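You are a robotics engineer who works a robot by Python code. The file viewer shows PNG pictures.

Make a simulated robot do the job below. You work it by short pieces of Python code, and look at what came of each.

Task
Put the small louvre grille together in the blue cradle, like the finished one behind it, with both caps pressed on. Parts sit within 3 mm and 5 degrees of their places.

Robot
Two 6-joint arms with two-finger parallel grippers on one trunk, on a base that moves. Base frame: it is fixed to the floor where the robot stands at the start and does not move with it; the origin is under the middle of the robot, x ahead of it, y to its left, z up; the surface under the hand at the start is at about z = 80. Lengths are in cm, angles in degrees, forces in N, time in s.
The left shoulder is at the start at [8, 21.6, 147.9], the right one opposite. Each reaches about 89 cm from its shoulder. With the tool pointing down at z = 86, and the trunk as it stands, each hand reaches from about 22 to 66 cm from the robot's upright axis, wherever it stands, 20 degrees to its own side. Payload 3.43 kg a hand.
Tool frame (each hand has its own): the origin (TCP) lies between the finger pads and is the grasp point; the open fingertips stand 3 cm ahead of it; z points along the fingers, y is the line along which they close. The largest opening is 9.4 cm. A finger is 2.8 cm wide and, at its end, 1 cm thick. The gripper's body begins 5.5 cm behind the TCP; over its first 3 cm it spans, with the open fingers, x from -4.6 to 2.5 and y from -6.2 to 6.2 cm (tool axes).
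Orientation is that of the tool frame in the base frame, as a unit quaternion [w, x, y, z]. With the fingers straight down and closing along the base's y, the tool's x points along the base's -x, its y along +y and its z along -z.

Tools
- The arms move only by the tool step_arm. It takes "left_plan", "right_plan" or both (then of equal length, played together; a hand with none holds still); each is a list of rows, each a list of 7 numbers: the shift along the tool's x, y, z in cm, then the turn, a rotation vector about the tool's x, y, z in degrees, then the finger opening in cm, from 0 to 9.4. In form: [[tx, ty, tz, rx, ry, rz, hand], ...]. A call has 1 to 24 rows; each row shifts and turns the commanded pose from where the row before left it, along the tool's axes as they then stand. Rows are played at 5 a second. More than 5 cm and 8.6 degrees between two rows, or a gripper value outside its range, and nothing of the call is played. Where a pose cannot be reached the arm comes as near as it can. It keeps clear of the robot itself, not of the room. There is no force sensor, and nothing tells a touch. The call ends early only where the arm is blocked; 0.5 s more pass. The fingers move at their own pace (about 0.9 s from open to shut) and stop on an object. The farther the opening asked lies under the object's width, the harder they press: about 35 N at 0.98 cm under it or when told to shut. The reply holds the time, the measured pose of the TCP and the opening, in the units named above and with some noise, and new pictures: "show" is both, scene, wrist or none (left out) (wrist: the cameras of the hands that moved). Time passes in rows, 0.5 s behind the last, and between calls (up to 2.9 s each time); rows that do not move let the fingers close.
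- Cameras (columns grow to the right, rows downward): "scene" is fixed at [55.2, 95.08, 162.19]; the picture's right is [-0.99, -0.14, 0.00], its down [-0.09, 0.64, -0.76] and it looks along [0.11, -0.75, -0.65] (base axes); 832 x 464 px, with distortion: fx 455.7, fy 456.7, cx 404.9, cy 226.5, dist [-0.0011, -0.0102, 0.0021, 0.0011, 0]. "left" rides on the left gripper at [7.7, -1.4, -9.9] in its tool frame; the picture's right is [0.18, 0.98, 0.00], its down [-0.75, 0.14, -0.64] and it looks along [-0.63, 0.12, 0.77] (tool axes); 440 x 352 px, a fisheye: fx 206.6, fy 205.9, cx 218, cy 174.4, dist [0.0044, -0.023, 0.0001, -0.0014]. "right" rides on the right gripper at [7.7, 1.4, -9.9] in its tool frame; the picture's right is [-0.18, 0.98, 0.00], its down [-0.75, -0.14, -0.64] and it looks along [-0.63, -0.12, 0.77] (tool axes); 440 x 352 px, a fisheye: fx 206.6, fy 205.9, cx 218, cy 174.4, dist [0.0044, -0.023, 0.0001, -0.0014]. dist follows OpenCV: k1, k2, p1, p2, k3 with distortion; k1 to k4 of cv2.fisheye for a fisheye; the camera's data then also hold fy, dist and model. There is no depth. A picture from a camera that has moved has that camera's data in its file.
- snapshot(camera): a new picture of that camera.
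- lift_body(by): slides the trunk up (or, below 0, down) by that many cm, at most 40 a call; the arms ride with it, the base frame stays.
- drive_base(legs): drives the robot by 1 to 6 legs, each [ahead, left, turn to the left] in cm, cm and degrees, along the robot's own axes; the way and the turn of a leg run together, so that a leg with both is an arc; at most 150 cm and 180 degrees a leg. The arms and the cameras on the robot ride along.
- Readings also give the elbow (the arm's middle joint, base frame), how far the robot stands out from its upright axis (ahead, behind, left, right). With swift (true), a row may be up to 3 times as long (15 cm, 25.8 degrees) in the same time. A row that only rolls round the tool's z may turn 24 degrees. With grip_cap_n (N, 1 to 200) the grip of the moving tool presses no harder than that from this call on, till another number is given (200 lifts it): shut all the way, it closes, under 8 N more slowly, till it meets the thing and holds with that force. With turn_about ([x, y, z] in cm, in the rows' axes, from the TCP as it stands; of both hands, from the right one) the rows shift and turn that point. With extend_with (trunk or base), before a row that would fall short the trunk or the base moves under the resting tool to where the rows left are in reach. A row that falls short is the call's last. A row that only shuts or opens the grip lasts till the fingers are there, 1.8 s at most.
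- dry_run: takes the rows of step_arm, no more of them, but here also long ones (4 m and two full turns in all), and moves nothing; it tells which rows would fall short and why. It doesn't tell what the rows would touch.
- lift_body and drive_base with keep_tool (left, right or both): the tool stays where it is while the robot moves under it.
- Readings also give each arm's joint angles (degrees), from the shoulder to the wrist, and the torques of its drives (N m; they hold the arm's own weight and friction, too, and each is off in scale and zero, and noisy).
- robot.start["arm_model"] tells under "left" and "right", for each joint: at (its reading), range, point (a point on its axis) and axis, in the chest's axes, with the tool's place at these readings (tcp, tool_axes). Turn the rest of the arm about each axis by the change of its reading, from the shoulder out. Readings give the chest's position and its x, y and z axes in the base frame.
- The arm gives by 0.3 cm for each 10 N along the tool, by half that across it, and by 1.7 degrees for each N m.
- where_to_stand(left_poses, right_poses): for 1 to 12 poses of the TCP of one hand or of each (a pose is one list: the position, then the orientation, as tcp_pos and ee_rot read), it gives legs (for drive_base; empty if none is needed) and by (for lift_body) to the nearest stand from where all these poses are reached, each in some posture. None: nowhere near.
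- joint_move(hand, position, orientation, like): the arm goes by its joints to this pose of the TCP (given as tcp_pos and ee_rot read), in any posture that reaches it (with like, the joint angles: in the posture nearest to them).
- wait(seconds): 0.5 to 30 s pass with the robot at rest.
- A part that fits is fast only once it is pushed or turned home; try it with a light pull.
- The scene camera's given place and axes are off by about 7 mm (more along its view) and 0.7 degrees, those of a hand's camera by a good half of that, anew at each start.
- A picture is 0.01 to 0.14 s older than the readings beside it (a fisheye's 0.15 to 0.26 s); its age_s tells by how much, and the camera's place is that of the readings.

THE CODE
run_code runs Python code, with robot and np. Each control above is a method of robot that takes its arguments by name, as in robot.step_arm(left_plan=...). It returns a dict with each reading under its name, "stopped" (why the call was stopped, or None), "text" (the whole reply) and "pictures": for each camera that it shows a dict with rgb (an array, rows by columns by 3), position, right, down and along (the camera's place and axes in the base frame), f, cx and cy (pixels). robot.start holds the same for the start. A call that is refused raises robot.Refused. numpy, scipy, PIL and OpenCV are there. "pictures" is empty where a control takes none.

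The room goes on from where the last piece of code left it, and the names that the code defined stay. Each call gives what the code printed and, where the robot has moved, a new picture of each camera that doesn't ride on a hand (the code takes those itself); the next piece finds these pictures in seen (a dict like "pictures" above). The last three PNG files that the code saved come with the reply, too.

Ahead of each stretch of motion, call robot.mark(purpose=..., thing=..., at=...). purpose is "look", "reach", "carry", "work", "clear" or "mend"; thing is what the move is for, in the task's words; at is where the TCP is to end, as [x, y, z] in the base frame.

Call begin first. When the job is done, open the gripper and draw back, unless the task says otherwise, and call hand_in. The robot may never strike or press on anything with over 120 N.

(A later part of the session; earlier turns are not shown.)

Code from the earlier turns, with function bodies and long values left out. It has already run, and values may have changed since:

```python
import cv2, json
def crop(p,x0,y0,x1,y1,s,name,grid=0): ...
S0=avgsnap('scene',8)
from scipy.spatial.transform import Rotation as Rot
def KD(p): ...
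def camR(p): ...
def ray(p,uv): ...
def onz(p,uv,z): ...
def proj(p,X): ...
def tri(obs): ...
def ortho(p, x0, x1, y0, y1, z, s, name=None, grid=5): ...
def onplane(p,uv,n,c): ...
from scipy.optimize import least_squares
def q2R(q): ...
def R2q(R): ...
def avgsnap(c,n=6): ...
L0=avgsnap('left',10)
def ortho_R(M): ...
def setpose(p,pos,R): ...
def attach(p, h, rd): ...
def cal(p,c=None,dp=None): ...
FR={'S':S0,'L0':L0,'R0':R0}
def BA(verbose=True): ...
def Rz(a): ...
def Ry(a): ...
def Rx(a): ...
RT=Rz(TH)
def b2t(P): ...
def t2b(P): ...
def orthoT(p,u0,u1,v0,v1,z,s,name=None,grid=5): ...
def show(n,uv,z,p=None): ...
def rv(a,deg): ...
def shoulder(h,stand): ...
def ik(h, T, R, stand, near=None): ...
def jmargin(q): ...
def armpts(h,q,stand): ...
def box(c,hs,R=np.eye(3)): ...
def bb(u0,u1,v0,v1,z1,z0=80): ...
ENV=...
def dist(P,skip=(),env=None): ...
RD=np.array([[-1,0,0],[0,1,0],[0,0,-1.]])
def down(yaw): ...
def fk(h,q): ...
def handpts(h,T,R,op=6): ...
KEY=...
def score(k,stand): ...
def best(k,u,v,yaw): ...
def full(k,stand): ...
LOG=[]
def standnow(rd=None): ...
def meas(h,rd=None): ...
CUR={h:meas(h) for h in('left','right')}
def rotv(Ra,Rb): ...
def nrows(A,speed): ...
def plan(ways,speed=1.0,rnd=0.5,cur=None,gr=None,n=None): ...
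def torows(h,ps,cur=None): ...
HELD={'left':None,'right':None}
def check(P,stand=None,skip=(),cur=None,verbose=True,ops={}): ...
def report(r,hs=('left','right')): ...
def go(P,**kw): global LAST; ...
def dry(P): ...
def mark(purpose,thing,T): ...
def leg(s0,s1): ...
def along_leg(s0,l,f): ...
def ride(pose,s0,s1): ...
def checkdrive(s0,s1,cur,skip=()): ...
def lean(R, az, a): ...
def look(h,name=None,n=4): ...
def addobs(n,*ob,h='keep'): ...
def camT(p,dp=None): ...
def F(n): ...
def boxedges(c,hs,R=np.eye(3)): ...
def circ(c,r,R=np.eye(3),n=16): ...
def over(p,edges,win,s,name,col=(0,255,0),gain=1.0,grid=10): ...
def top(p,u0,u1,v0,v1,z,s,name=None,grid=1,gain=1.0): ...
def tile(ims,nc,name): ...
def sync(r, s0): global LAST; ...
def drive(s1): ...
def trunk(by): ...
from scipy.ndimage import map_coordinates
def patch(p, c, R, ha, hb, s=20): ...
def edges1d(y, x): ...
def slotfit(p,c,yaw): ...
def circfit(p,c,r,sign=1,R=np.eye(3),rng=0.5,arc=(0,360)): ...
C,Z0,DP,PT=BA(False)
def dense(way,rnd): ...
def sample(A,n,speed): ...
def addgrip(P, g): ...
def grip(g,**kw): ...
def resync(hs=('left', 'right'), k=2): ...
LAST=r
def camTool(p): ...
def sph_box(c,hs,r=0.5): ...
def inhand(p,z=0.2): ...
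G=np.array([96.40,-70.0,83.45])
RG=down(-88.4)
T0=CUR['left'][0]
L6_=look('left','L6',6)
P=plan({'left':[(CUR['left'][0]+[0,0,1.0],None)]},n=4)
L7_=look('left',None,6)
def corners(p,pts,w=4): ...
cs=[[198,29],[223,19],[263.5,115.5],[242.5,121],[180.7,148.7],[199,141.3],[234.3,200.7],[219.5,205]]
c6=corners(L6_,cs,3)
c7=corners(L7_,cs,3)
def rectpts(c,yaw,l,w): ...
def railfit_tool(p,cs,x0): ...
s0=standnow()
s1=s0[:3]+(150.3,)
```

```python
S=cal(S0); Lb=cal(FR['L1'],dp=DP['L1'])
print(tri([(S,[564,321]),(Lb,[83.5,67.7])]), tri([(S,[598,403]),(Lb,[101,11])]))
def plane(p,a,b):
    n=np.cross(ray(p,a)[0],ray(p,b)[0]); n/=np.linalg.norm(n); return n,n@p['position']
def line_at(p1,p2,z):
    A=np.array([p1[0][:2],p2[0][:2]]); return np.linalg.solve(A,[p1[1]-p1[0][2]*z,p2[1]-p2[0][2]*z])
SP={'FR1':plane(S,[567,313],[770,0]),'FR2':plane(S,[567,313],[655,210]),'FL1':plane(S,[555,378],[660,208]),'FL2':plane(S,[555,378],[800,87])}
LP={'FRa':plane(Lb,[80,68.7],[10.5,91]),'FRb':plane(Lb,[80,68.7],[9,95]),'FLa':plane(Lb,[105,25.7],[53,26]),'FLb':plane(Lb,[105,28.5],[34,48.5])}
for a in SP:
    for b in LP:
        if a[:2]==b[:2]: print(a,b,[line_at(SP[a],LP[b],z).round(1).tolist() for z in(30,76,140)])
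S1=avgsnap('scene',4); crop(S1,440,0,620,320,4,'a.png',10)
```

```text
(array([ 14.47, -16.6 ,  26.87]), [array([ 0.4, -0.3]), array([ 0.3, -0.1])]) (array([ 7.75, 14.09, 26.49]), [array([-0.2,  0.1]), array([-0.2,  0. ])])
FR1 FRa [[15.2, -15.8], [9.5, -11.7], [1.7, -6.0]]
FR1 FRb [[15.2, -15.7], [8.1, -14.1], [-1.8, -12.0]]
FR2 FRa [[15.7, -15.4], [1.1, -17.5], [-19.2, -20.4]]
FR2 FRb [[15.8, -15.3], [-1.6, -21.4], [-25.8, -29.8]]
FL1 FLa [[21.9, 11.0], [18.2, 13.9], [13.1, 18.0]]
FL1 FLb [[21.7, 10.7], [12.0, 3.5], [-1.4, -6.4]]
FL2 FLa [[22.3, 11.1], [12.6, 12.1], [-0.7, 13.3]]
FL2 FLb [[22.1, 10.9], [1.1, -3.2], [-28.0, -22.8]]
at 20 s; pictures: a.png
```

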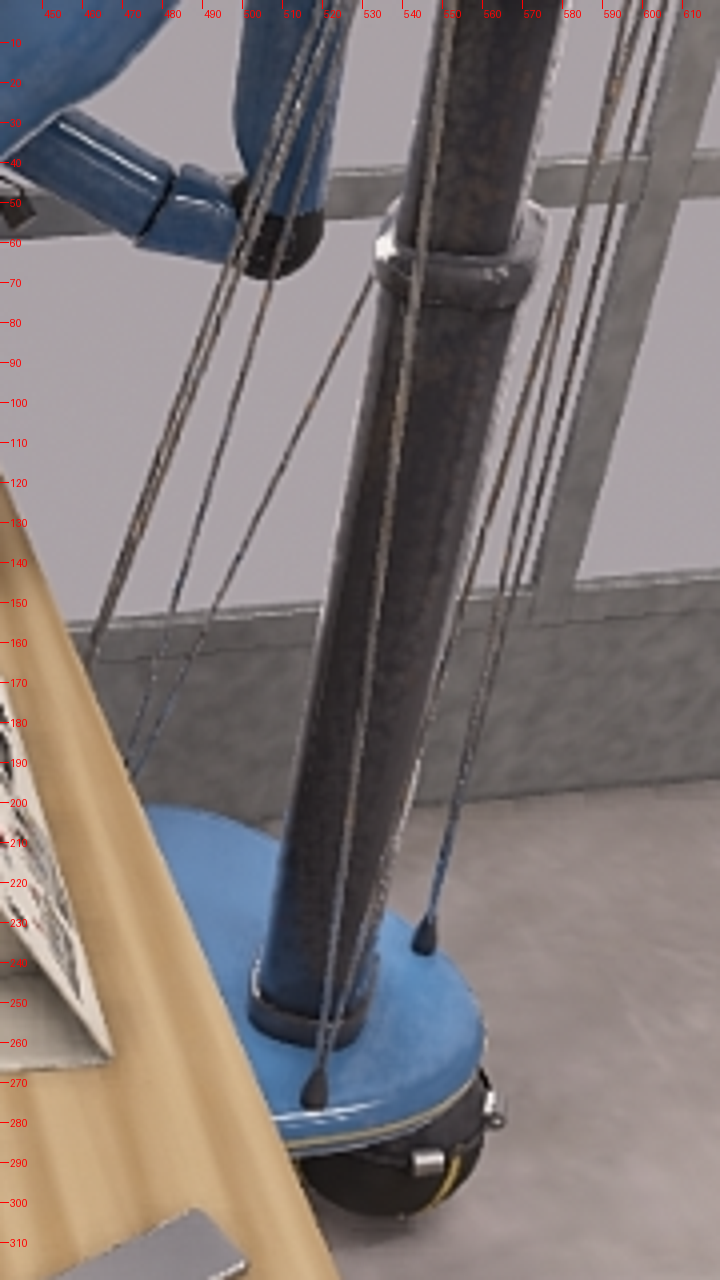

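```python
ENV['wire']=bb(64.5,81.5,-87,-57.5,91); ENV['motor']=bb(80,87,-76,-71,86)
mark('carry','bottom rail',CUR['left'][0]+[0,0,13]); r=trunk(12.9)
L8_=look('left',None,4); c8=corners(L8_,cs,3); print('slip px',np.median(c8-c7,0))
s0=standnow(); L2s=(28,-3,0,s0[3]); mid=((s0[0]+28)/2,(s0[1]-3)/2-0,s0[2]/2,s0[3])
CR=np.array([82.11,-0.17]); CY=0.4
endL=(np.array([82.6,2.83,98.5]),down(-90+CY))
endR=(np.array([56,-23,103.]),lean(down(15),0,15))
cL=ride(endL,L2s,s0); cR=ride(endR,L2s,s0); print(cL[0],cR[0])
P=plan({'left':[cL],'right':[cR]},speed=0.8); check(P); dry(P)
cur={'left':cL,'right':cR}; checkdrive(s0,mid,cur); checkdrive(mid,L2s,{h:ride(cur[h],s0,mid) for h in cur})
```

```text
t 22.2 stopped None stand [ 24.82 -65.53 -28.18 147.67]
  left [ 96.54 -69.95  97.37] err [0.09 0.05 0.44] [0.04 0.32 0.22] grip 5.47 q [8.3, 40.7, 0.0, 47.5, 0.1, -88.5, -68.3] tq [0.31, 23.11, -0.88, 8.42, 0.08, 0.04, 0.07]
  right [ 51.88 -97.07 102.77] err [-0.23 -0.11  0.25] [ 0.02  0.05 -0.  ] grip 9.41 q [-12.2, -8.6, 0.0, 126.6, -0.4, -108.1, 2.1] tq [-0.25, 4.19, -0.09, 7.12, 0.06, 0.15, -0.06]
left cam-derived minus reading [ 0.05  0.   -0.08]
slip px [-0.07 -0.07]
[ 75.7  -86.17  98.5 ] [ 40.06 -96.38 103.  ]
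left joint (12.4, 'j6', 8) arm (11.8, 'wall', 0) hand (4.1, 'wire', 5) held (3.4, 'wire', 4) dq 7 q [ -19.   23.    0.   80.   -0. -103.  -71.]
right joint (4.1, 'j4', 8) arm (17.0, 'window', 0) hand (13.7, 'window', 0) held (99,) dq 4 q [ -6. -32.   0. 143.  -2. -96.  -9.]
rows 9 between arms 24.1
every row is in reach
leg [-9.8 29.8 14.1]
left [(4.5, 'sheet', np.float64(0.67)), (4.5, 'wire', np.float64(0.0)), (4.1, 'wire', np.float64(0.0))] ends [ 80.79 -41.9   98.5 ]
right [(18.9, 'window', np.float64(0.0)), (14.4, 'window', np.float64(0.0)), (99,)] ends [ 48.7  -60.48 103.  ]
max u 26.7 legs [np.float64(77.8), np.float64(45.7)]
leg [-2.3 31.3 14.1]
left [(4.5, 'sheet', np.float64(0.08)), (7.0, 'sheet', np.float64(0.0)), (4.1, 'wire', np.float64(0.0))] ends [82.6   2.83 98.5 ]
right [(19.9, 'sheet', np.float64(1.0)), (4.4, 'sup', np.float64(0.96)), (99,)] ends [ 56. -23. 103.]
max u 28.3 legs [np.float64(48.1), np.float64(73.5)]
at 22 s; pictures: scene
```

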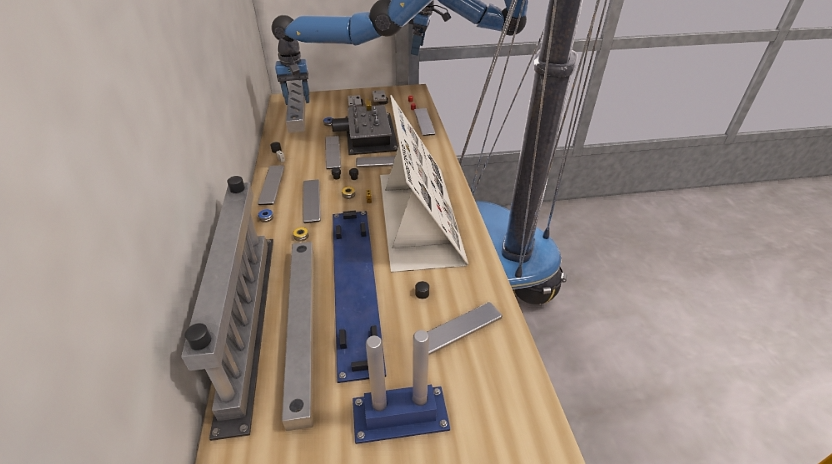

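```python
CUR['left']=(np.array([96.52,-69.97,97.33]),meas('left')[1]); CUR['right']=(np.array([51.95,-97.02,102.8]),CUR['right'][1]); LOG.append((LAST,dict(CUR)))
endL=(np.array([82.6,2.83,99.5]),down(-90+CY)); cL=ride(endL,L2s,s0)
P=plan({'left':[cL],'right':[cR]},speed=0.8); check(P)
mark('carry','bottom rail',endL[0]); r=go(P)
L8_=look('left',None,4); c8=corners(L8_,cs,3); print('slip px',np.median(c8-c7,0))
if not r['stopped'] and np.abs(np.median(c8-c7,0)).max()<1:
    s0=standnow(); r=robot.drive_base(legs=[leg(s0,mid),leg(mid,L2s)]); sync(r,s0)
    L8_=look('left','L8',6); c8=corners(L8_,cs,3); print('slip px',np.median(c8-c7,0)); crop(L8_,0,0,440,260,3,'a.png',20)
```

```text
left joint (10.7, 'j6', 9) arm (11.4, 'wall', 0) hand (4.8, 'wire', 5) held (4.0, 'wire', 4) dq 7 q [ -19.   23.    0.   81.   -0. -104.  -71.]
right joint (4.1, 'j4', 9) arm (16.9, 'window', 0) hand (13.7, 'window', 0) held (99,) dq 4 q [ -6. -32.   0. 143.  -2. -96.  -9.]
rows 10 between arms 24.2
t 24.7 stopped None stand [ 24.78 -65.53 -28.18 147.68]
  left [ 75.53 -86.02  99.57] err [-0.18  0.15  0.07] [-0.23 -0.35 -0.15] grip 5.47 q [-18.8, 22.5, 0.0, 82.2, -0.1, -104.3, -71.0] tq [0.08, 17.61, -0.76, 8.2, 0.15, 0.14, 0.13]
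  right [ 40.17 -96.24 102.87] err [ 0.11  0.14 -0.13] [-0.1   0.12 -0.19] grip 9.41 q [-6.2, -32.1, 0.0, 142.8, -1.7, -95.8, -9.0] tq [-0.58, -2.36, -0.04, 6.98, 0.06, 0.31, -0.03]
left cam-derived minus reading [ 0.14 -0.11  0.06]
slip px [-0.13  0.11]
t 29.4 stopped None stand [ 28.27  -3.66  -0.34 147.63]
  left [82.83  1.91 99.52] err [-0.11  0.05  0.07] [ 0.12 -0.34 -0.22] grip 5.47 q [-18.8, 22.5, 0.0, 82.2, -0.1, -104.2, -71.0] tq [0.12, 18.19, -0.92, 7.57, 0.0, 0.14, 0.13]
  right [ 56.23 -23.77 102.79] err [ 0.04  0.04 -0.16] [ 0.06  0.06 -0.26] grip 9.41 q [-6.2, -32.1, 0.0, 142.8, -1.7, -95.8, -9.0] tq [0.16, -3.39, 0.23, 7.16, 0.18, 0.4, -0.1]
left cam-derived minus reading [ 0.04 -0.14 -0.07]
slip px [-0.24 -0.08]
at 29 s; pictures: scene, a.png
```

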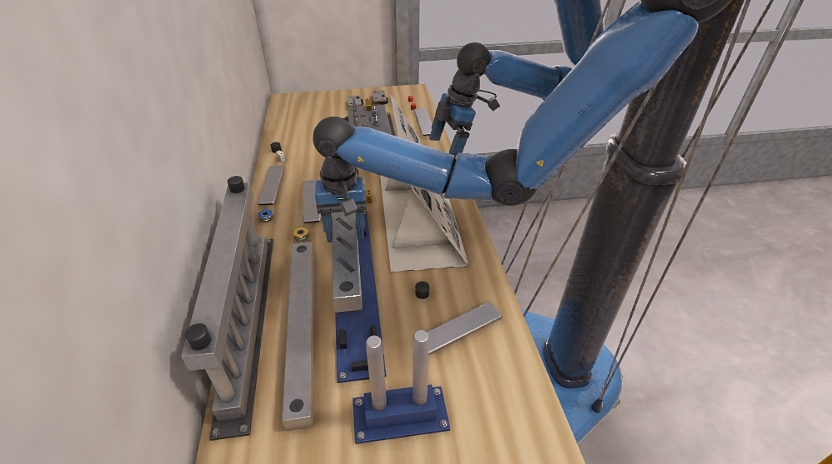

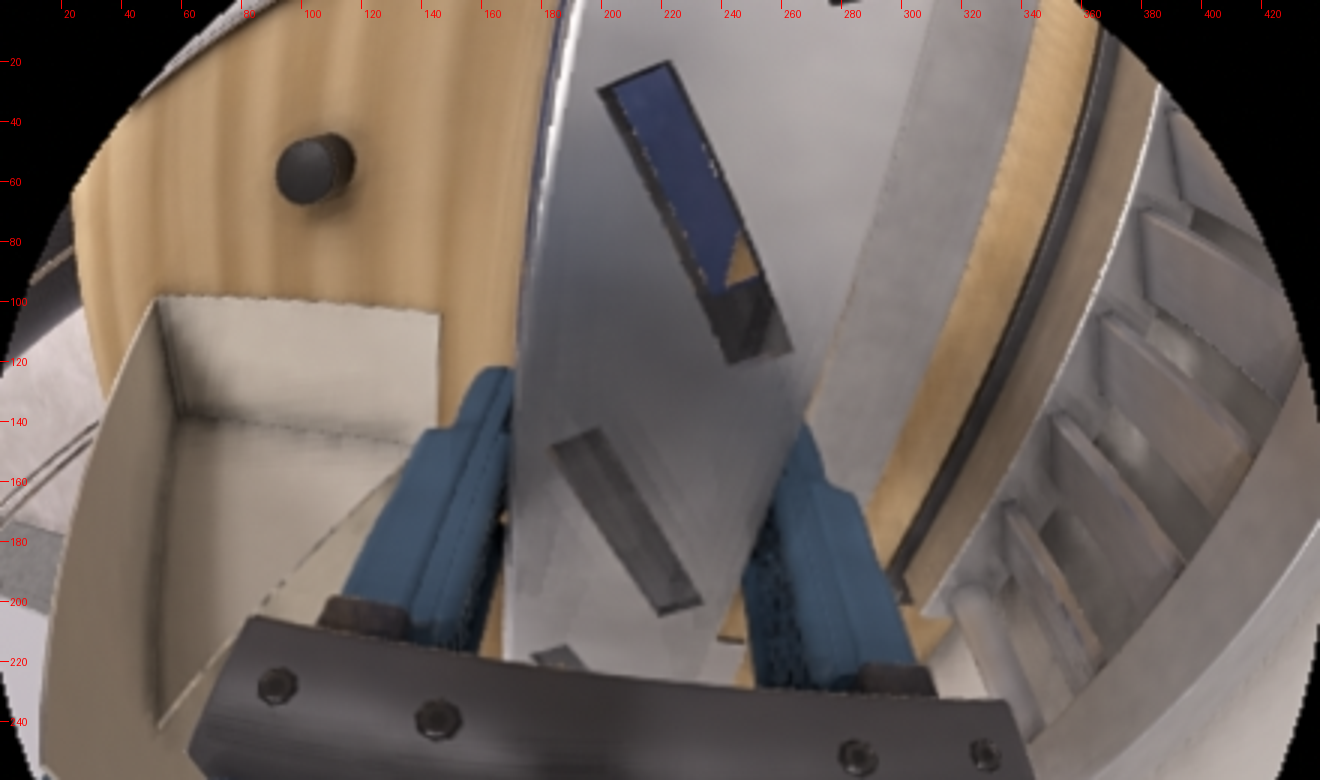

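```python
resync(('left','right'),2)
T=np.array([82.11-0.02,2.84,86.0]); RP=down(-90+CY)
P=plan({'left':[(T+[0,0,4],RP),(T,RP)]},speed=0.7); check(P)
mark('carry','bottom rail',[82.1,2.84,83.85]); r=go(P)
L9_=look('left','L9',6); S2=avgsnap('scene',8); pS=camT(S2)
def cradle_edges(c=CR,yaw=CY):
    R=Rz(yaw); o=np.r_[c,0]; E=boxedges(o+[0,0,80.2],[4.78,26.1,0.2],R)
    for a in(-1,1):
        for b in(-1,1): E+=boxedges(o+R@[a*3.22,b*17,81.15],[0.6,1.75,0.75],R)
        E+=boxedges(o+R@[0,a*23.85,81.15],[1.8,0.6,0.75],R)
    return E
def rail_edges(c,R):  # c: middle of the top face, R: x across, y along, z up
    E=boxedges(c-R[:,2]*1.93,[2.42,23,1.93],R)
    for k in range(6):
        q=[c+R@x for x in rectpts([0,15-6*k,0],-55,4.82,1.04)]; E+=list(zip(q,q[1:]+q[:1]))
    for s_ in(-1,1): E+=circ(c+R@[0,20.55*s_,0],1.22,R)
    return E
Tm,Rm=b2t(L9_['T']),RT.T@L9_['R']
c=Tm+Rm@np.array([-3.01,-0.04,-0.41]); Rr_=Rm@RD.T@Rz(90); print(c,Rot.from_matrix(Rr_).as_euler('xyz',degrees=True))
E=[e+((255,255,0),) for e in cradle_edges()]+rail_edges(c,Rr_)
over(pS,E,(325,300,395,390),11,'a.png',gain=1.4); over(pS,E,(320,175,385,260),11,'b.png',gain=1.4)
over(F('L9'),E,(60,0,400,240),4,'c.png',gain=1.3)
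```

```text
left joint (11.7, 'j6', 0) arm (4.4, 'sheet', 6) hand (3.1, 'table', 6) held (2.7, 'table', 6) dq 6 q [-18.  23.   0.  57.  -0. -80. -71.]
right joint (4.5, 'j4', 0) arm (19.6, 'sheet', 0) hand (4.2, 'sup', 0) held (99,) dq 0 q [ -7. -32.   0. 143.  -2. -96.  -9.]
rows 7 between arms 23.6
t 31.8 stopped None stand [ 28.29  -3.24  -0.33 147.59]
  left [82.1   3.1  85.87] err [ 0.01  0.26 -0.13] [0.09 0.07 0.11] grip 5.47 q [-18.0, 22.9, 0.0, 57.0, 0.0, -79.9, -71.1] tq [0.14, 17.09, -1.38, 7.84, 0.11, 0.17, 0.15]
left cam-derived minus reading [ 0.07 -0.1   0.06]
[82.13  0.04 86.31] [0.04 0.03 0.52]
at 32 s; pictures: scene, a.png, b.png, c.png
```

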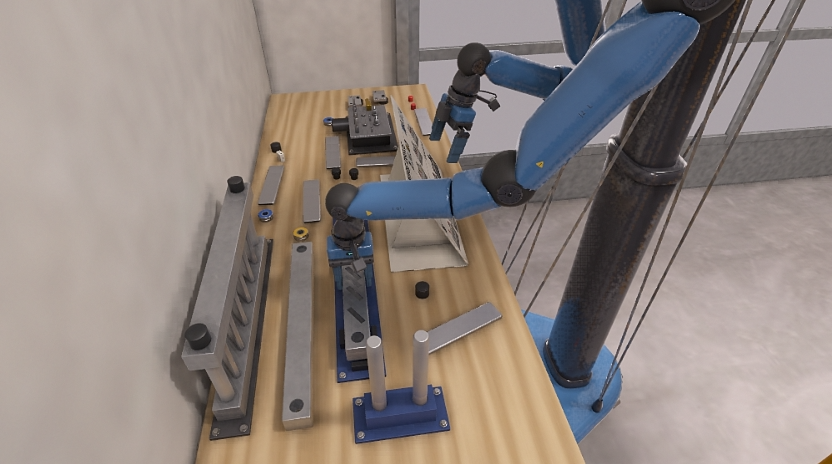

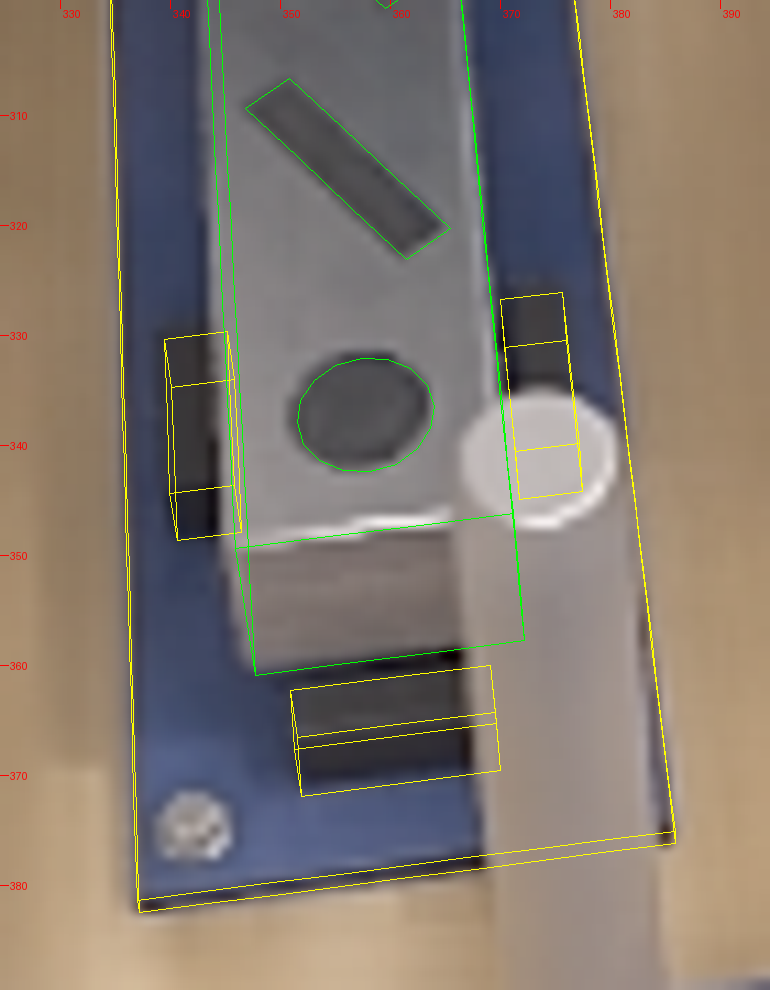

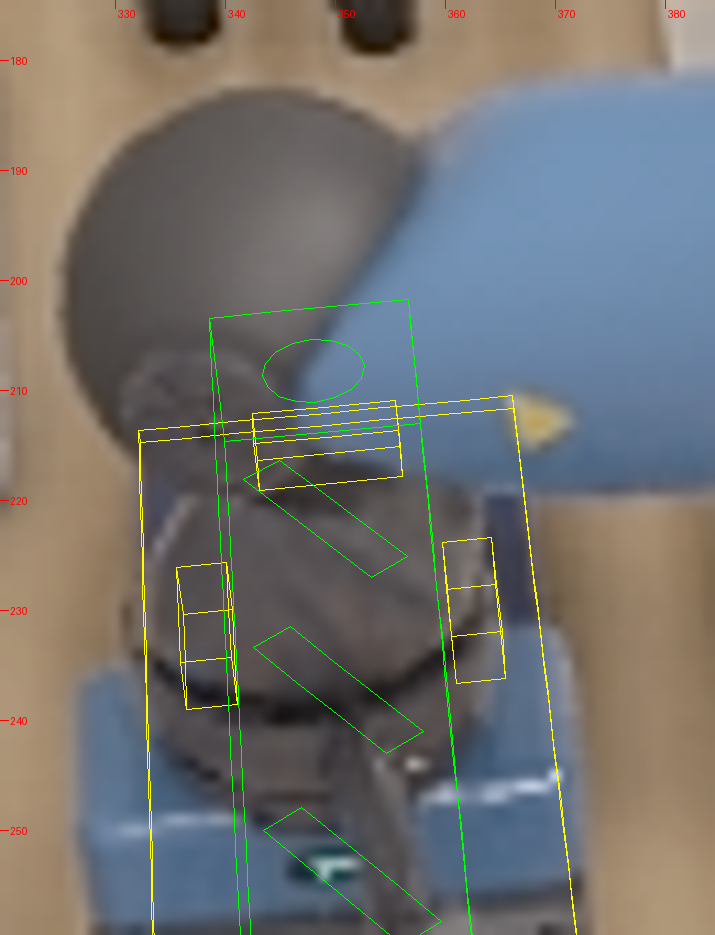

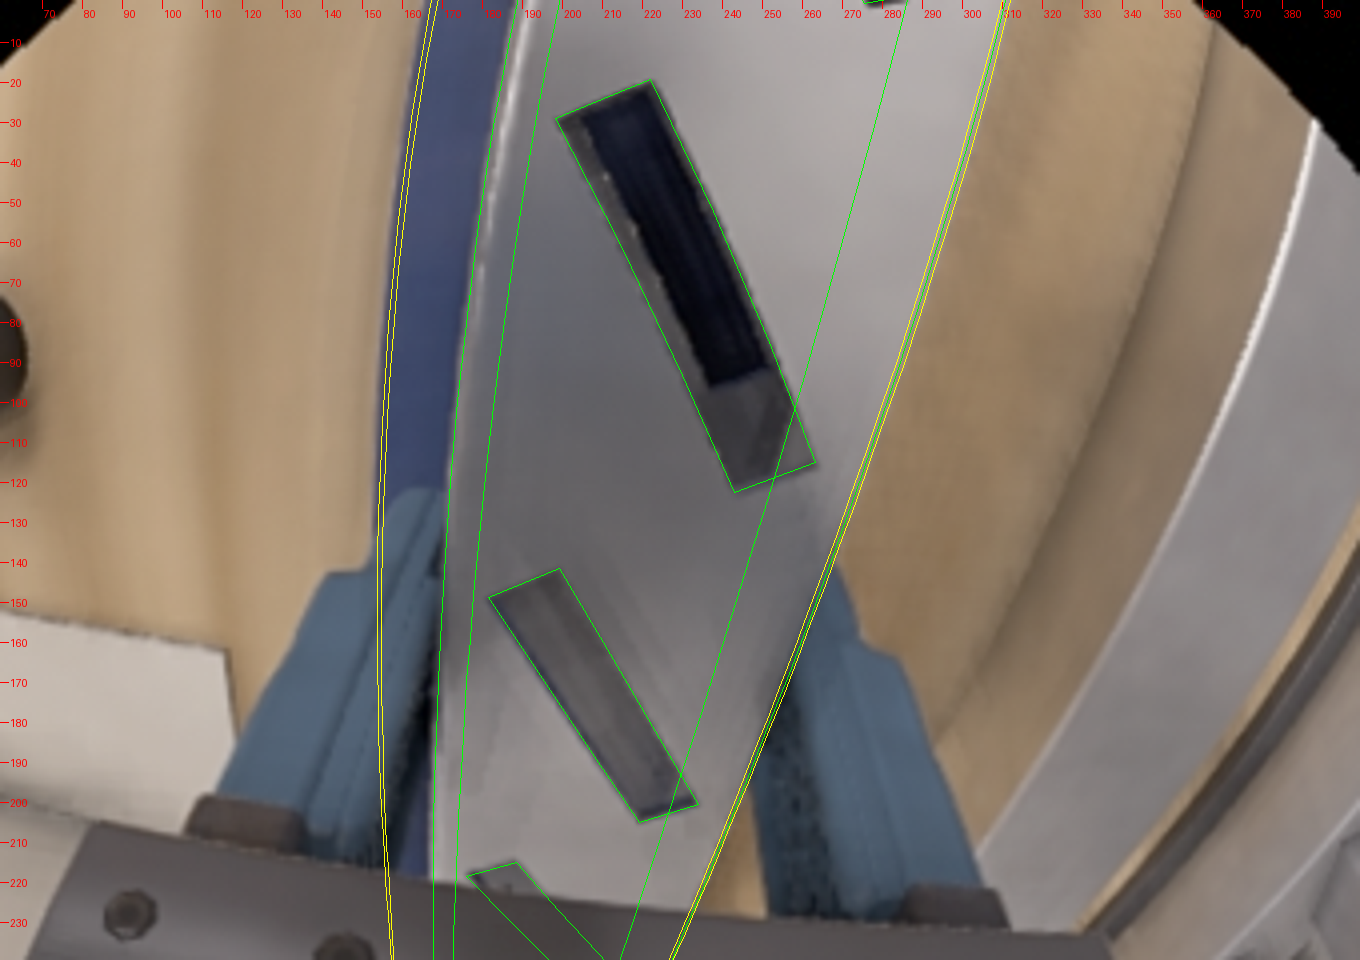

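```python
T=CUR['left'][0]+[-0.11,-0.14,0]
P=plan({'left':[(T-[0,0,0.3],RP),(np.r_[T[:2],83.85],RP)]},n=6,rnd=0.05)
r=go(P)
La=look('left',None,6); S2=avgsnap('scene',8); pS=camT(S2)
E=[e+((255,255,0),) for e in cradle_edges()]+rail_edges(np.r_[CR,84.26],Rz(CY))
over(pS,E,(325,300,395,390),11,'a.png',gain=1.4); over(camT(La),E,(60,0,400,240),4,'c.png',gain=1.3)
print('slip px',np.median(corners(La,cs,3)-c7,0))
```

```text
t 33.2 stopped None stand [ 28.08  -3.32  -0.32 147.62]
  left [82.    2.86 84.25] err [0.02 0.16 0.4 ] [-0.57 -0.    0.27] grip 5.47 q [-18.1, 24.4, 0.0, 51.3, 0.5, -75.5, -71.2] tq [-0.77, 12.63, -1.0, 4.25, 0.0, 0.71, 0.07]
left cam-derived minus reading [ 0.17 -0.02  0.13]
slip px [-0.28 -0.07]
at 33 s; pictures: scene, a.png, c.png
```

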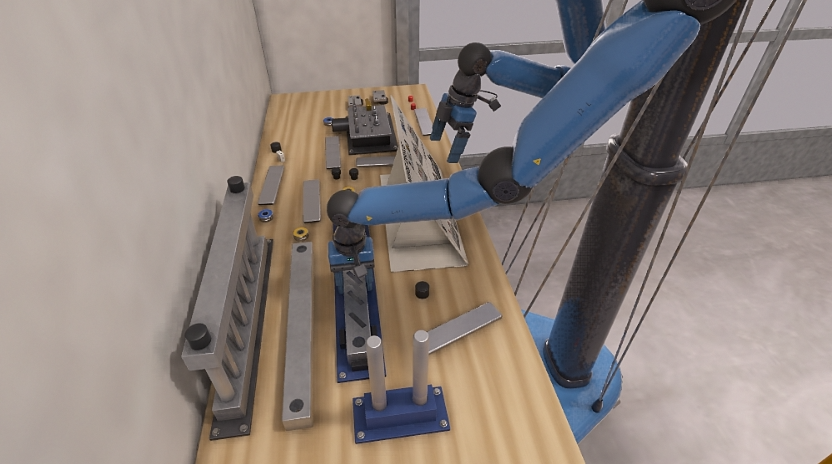

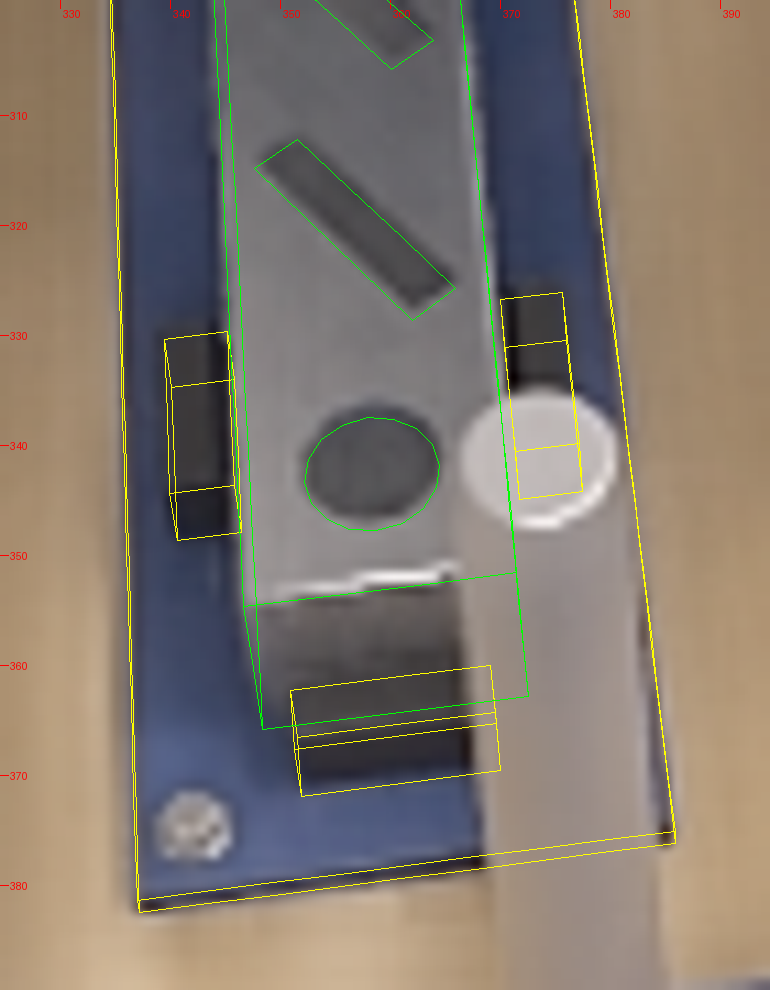

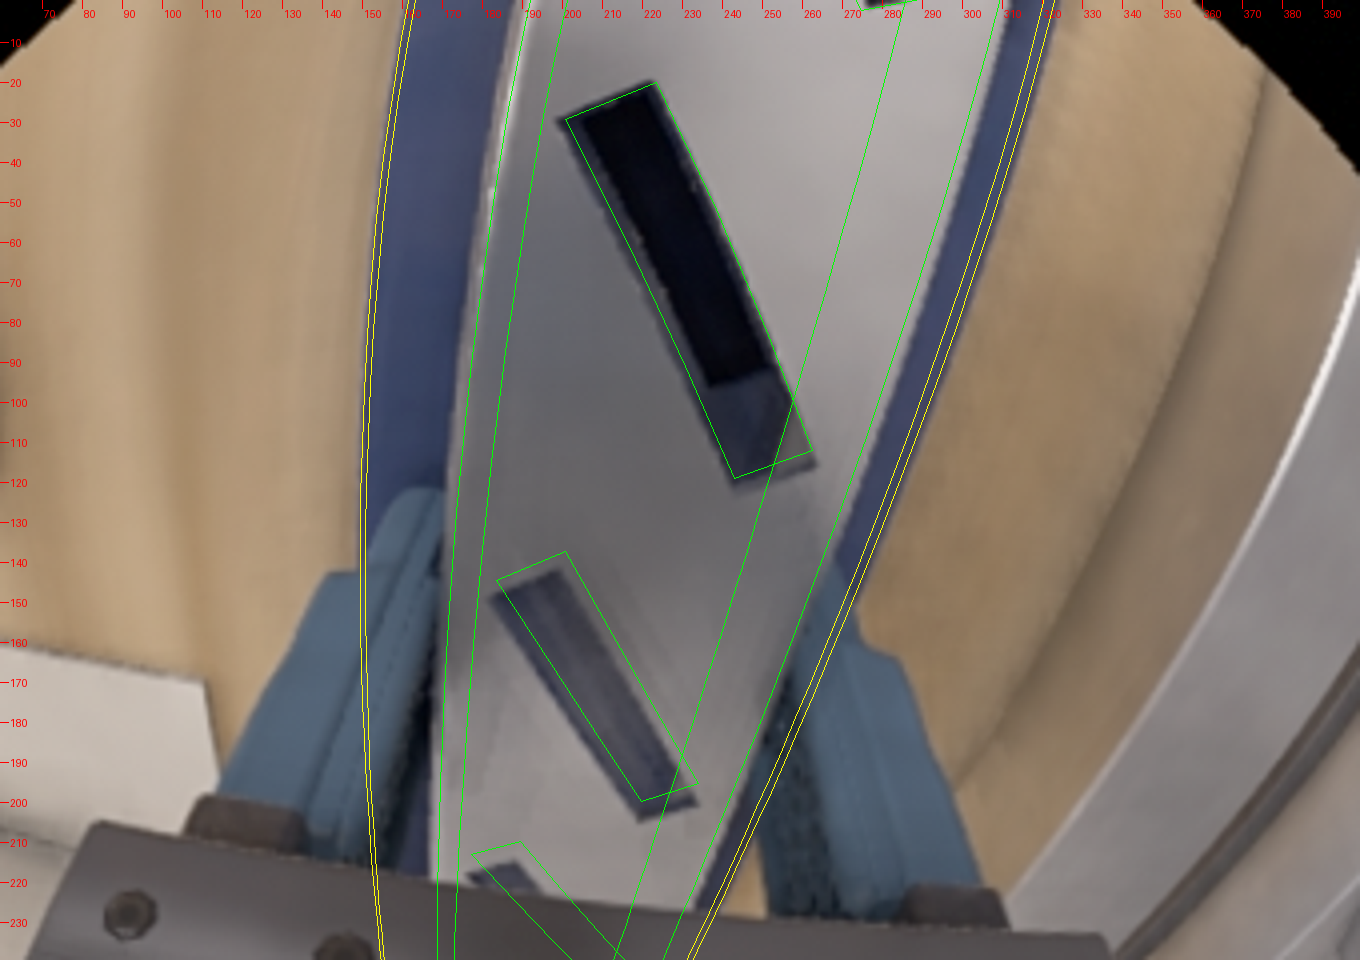

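```python
pS0=F('S'); p1=F('L1')
print('model rail top corner',tri([(pS0,[238.8,406]),(p1,[388,57.3])]))
print('model rail bottom corner',tri([(pS0,[245.5,415]),(p1,[378.5,54])]))
print('model plate corner',tri([(pS0,[249.8,433]),(p1,[379,42.3])]))
print('cradle plate corners',tri([(pS0,[336.5,381.3]),(p1,[319,26.6])]),tri([(pS0,[385.4,375.3]),(p1,[278.7,2.3]),(F('L0'),[273.6,146.3])]))
S0b=dict(S0)
def g(p,gain): 
    q=dict(p); q['rgb']=np.clip(255*(p['rgb']/255.)**(1/gain),0,255).astype(np.uint8); return q
a=crop(g(S0,2.0),330,318,390,388,12,'t.png',5); b=crop(g(S2,2.0),330,318,390,388,12,'t.png',5); tile([a,b],2,'a.png')
a=crop(g(L0,2.2),212,140,282,195,12,'t.png',5); b=crop(g(FR['L1'],2.2),255,0,325,70,12,'t.png',5); tile([a,b],2,'b.png')
a=crop(g(FR['R1'],2.0),350,160,410,215,13,'t.png',5); b=crop(g(S0,1.6),200,385,260,445,13,'t.png',5); tile([a,b],2,'c.png')
```

```text
model rail top corner (array([103.58,  31.01,  84.51]), [array([0.5, 0.3]), array([0.2, 0.4])])
model rail bottom corner (array([103.32,  30.85,  81.  ]), [array([0., 0.]), array([0., 0.])])
model plate corner (array([102.35,  33.96,  80.29]), [array([-0.1, -0. ]), array([-0., -0.])])
cradle plate corners (array([86.8 , 25.86, 80.27]), [array([0., 0.]), array([0., 0.])]) (array([77.23, 25.78, 80.25]), [array([ 0. , -0.3]), array([0.4, 0.3]), array([ 0.3, -0.5])])
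at 33 s; pictures: b.png, t.png, c.png
```

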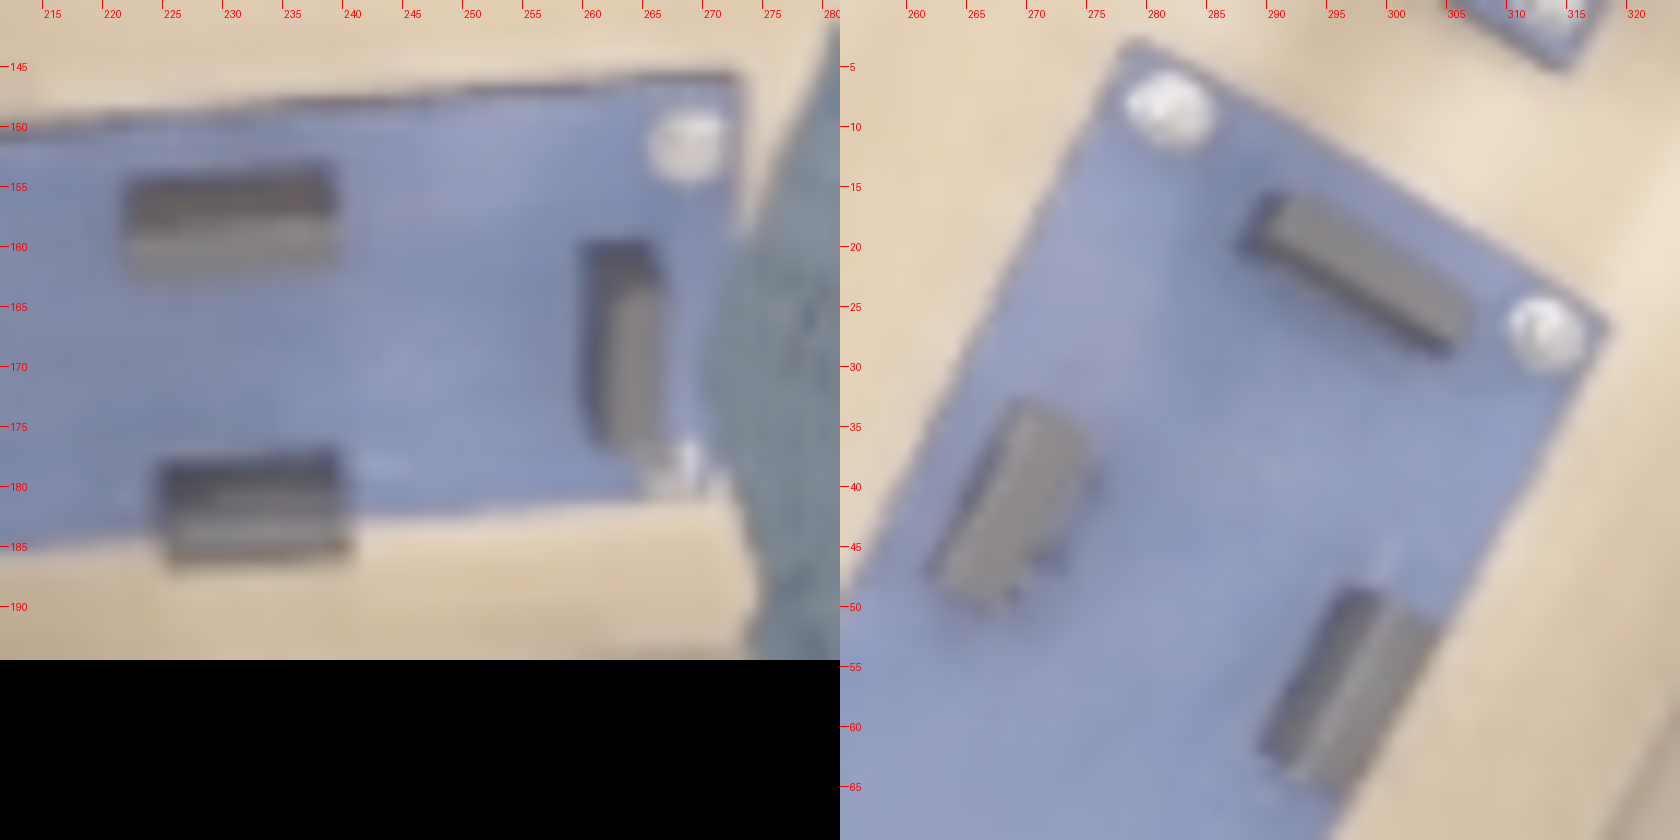

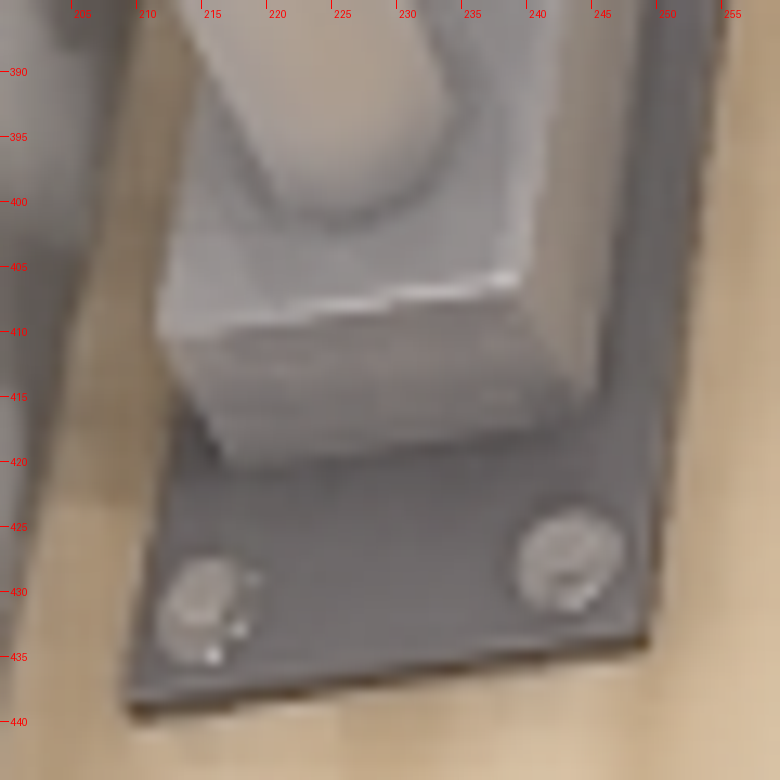

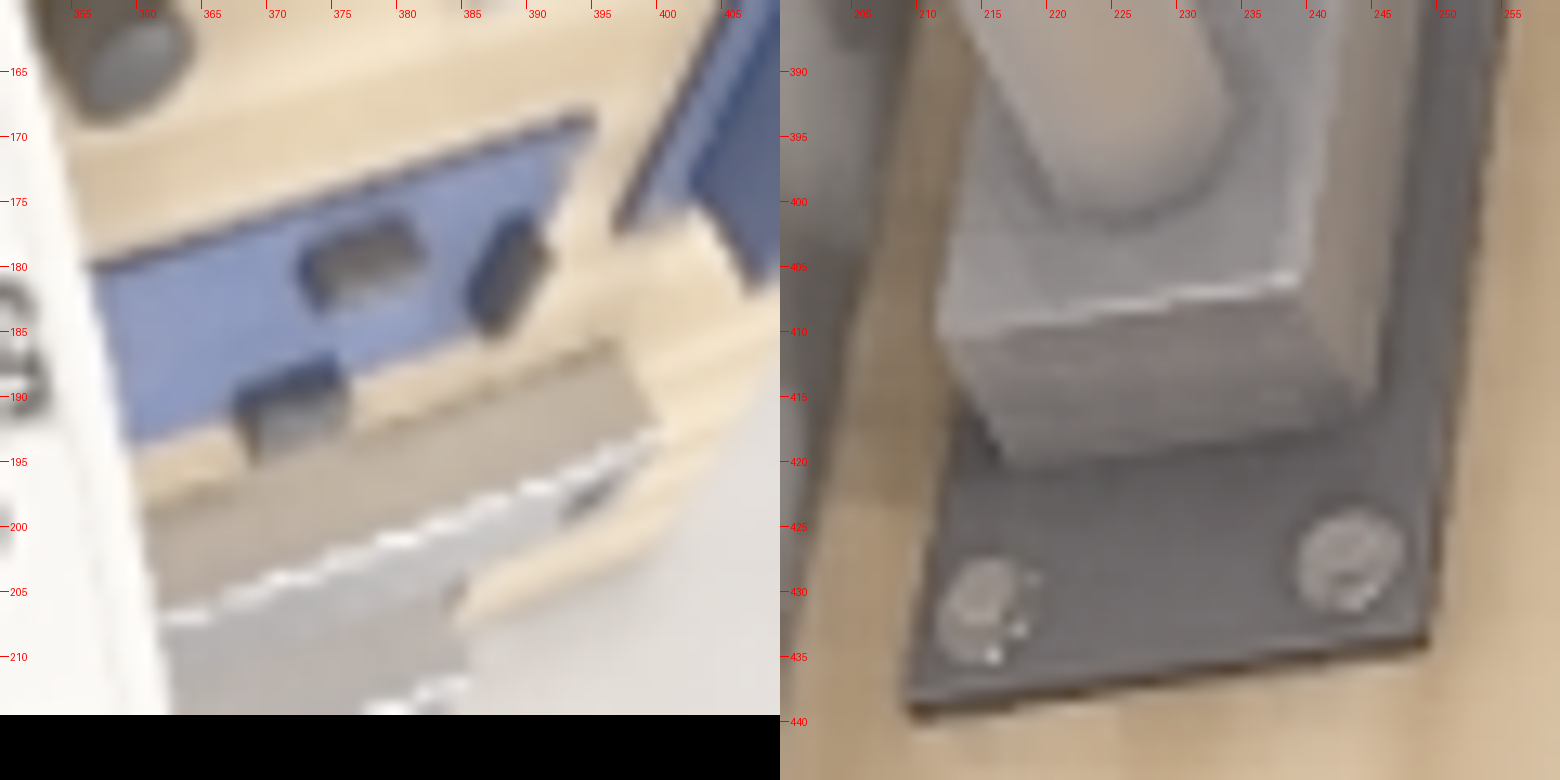

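```python
def fkT(h,r):
    T,R=fk(h,r[h+'_joint angles']); return T
print([ (round(r['t'],1),r['trunk travel left (down, up)'],fkT('left',r).round(2).tolist(),r['chest position'][2],r['left_tcp_pos'][2]) for r,_ in LOG[-9:]])
mark('work','bottom rail',CUR['left'][0]-[0,0,0.45])
r=go(plan({'left':[(CUR['left'][0]-[0,0,0.45],None)]},n=3)); print(fkT('left',r),r['trunk travel left (down, up)'])
Lb_=look('left',None,6); S3=avgsnap('scene',8)
print('slip px',np.median(corners(Lb_,cs,3)-c7,0))
def shift(a,b,win):
    x0,y0,x1,y1=win; A=a['rgb'][y0:y1,x0:x1].astype(np.float32).mean(2); B=b['rgb'][y0:y1,x0:x1].astype(np.float32).mean(2)
    W=np.eye(2,3,dtype=np.float32); _,W=cv2.findTransformECC(A,B,W,cv2.MOTION_TRANSLATION,(3,100,1e-5),None,1); return W[:,2]
print('scene shift',shift(S2,S3,(348,306,366,350)),'hand',shift(La,Lb_,(40,150,115,195)))
```

```text
[(15.7, [-68.1, 15.9], [66.76, 27.08, -48.12], 135.04, 87.03), (18.9, [-68.1, 15.9], [65.39, 29.82, -51.59], 135.04, 83.35), (20.0, [-68.1, 15.9], [65.32, 29.88, -50.56], 135.19, 84.47), (22.2, [-81.0, 3.0], [65.33, 29.88, -50.22], 147.67, 97.37), (22.2, [-81.0, 3.0], [65.33, 29.88, -50.22], 147.67, 97.37), (24.7, [-81.0, 3.0], [54.46, 5.77, -48.05], 147.68, 99.57), (29.4, [-80.8, 3.2], [54.49, 5.76, -48.05], 147.63, 99.52), (31.8, [-80.8, 3.2], [53.75, 6.68, -61.62], 147.59, 85.87), (33.2, [-80.8, 3.2], [53.81, 6.39, -63.37], 147.62, 84.25)]
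t 34.1 stopped None stand [ 27.89  -3.39  -0.32 147.66]
  left [82.02  2.86 84.25] err [0.04 0.16 0.85] [-0.41 -0.03  0.11] grip 5.47 q [-18.0, 24.7, 0.0, 50.6, 0.5, -75.3, -71.2] tq [-0.64, 9.37, -1.21, 2.41, 0.33, 1.36, 0.04]
[ 53.85   6.47 -63.48] [-80.8, 3.2]
left cam-derived minus reading [ 0.16 -0.03  0.13]
slip px [-0.28 -0.09]
scene shift [-0.03  0.02] hand [-0.09  0.22]
at 34 s; pictures: scene
```

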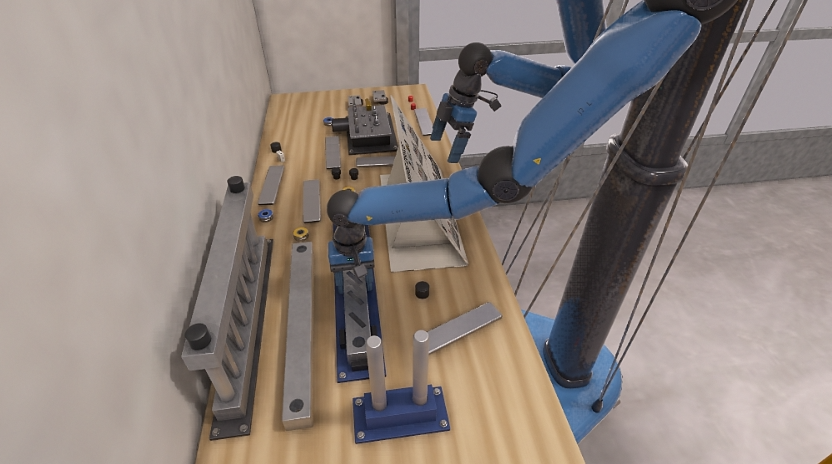

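```python
def ridge(p,a,b,n=25,rng=3,mode='ridge',sign=1):
    # subpixel ridge or edge points near the 3D segment a-b
    a=np.array(a,float);b=np.array(b,float); G=p['rgb'].astype(float).mean(2); out=[]
    for t in np.linspace(0,1,n):
        X=a+(b-a)*t; uv=proj(p,X); d=proj(p,X+(b-a)*0.01)-uv; d/=np.linalg.norm(d); nn=np.array([-d[1],d[0]])
        s=np.arange(-rng,rng+.01,0.1); y=np.mean([map_coordinates(G,[(uv[1]+s*nn[1]+k*d[1]),(uv[0]+s*nn[0]+k*d[0])],order=3,mode='nearest') for k in(-1,0,1)],0)
        if mode=='edge':
            y=np.gradient(y); y=np.abs(y) if sign==0 else sign*y
        else: y=y-np.linspace(y[0],y[-1],len(y))
        w=np.maximum(y-0.6*y.max(),0)
        if w.sum()>0: out.append(uv+nn*(w*s).sum()/w.sum())
    return np.array(out)
def fitline(obs,u0,z0,yaw=0.4,vc=0):
    def res(x):
        r=[]
        for p,uv in obs:
            d=ray(p,uv); o=p['position']; D=Rz(x[2])@[0,1,0]; n=np.cross(D,np.array([x[0],vc,x[1]])-o); n/=np.linalg.norm(n); r.append(d@n*p['f'])
        return np.concatenate(r)
    s=least_squares(res,[u0,z0,yaw],loss='soft_l1',f_scale=0.3); print(s.x,'rms',np.sqrt(np.mean(s.fun**2)).round(2)); return s.x
p8=F('L8'); p9=F('L9')
ob=[(p1,ridge(p1,[103.65,29,84.4],[103.85,0,84.4])),(p8,ridge(p8,[103.75,10,84.4],[103.9,-10,84.4])),(pS0,ridge(pS0,[103.65,29,84.4],[103.9,-10,84.4],rng=2))]
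fitline(ob,103.8,84.4)
print('top rail on the table')
ob=[(p1,ridge(p1,[91.45,30,83.5],[92.1,0,83.5])),(p9,ridge(p9,[91.9,10,83.5],[92.2,0,83.5],rng=5)),(F('L0'),ridge(F('L0'),[91.5,26,83.5],[91.8,12,83.5]))]
fitline(ob,92.1,83.5,1.2)
R4=look('right',None,4)
a=crop(g(S2,2.0),330,318,390,388,12,'t.png',5); b=crop(g(S0,2.0),330,318,390,388,12,'t.png',5); tile([a,b],2,'a.png')
crop(g(FR['L8'],1.5),270,20,440,240,6,'b.png',10); crop(g(Lb_,2.0),180,5,280,135,9,'c.png',10)
```

```text
[103.72  84.58   0.26] rms 0.13
top rail on the table
[91.95 83.55  0.78] rms 0.32
right cam-derived minus reading [-0.    0.05  0.25]
at 34 s; pictures: a.png, b.png, c.png
```

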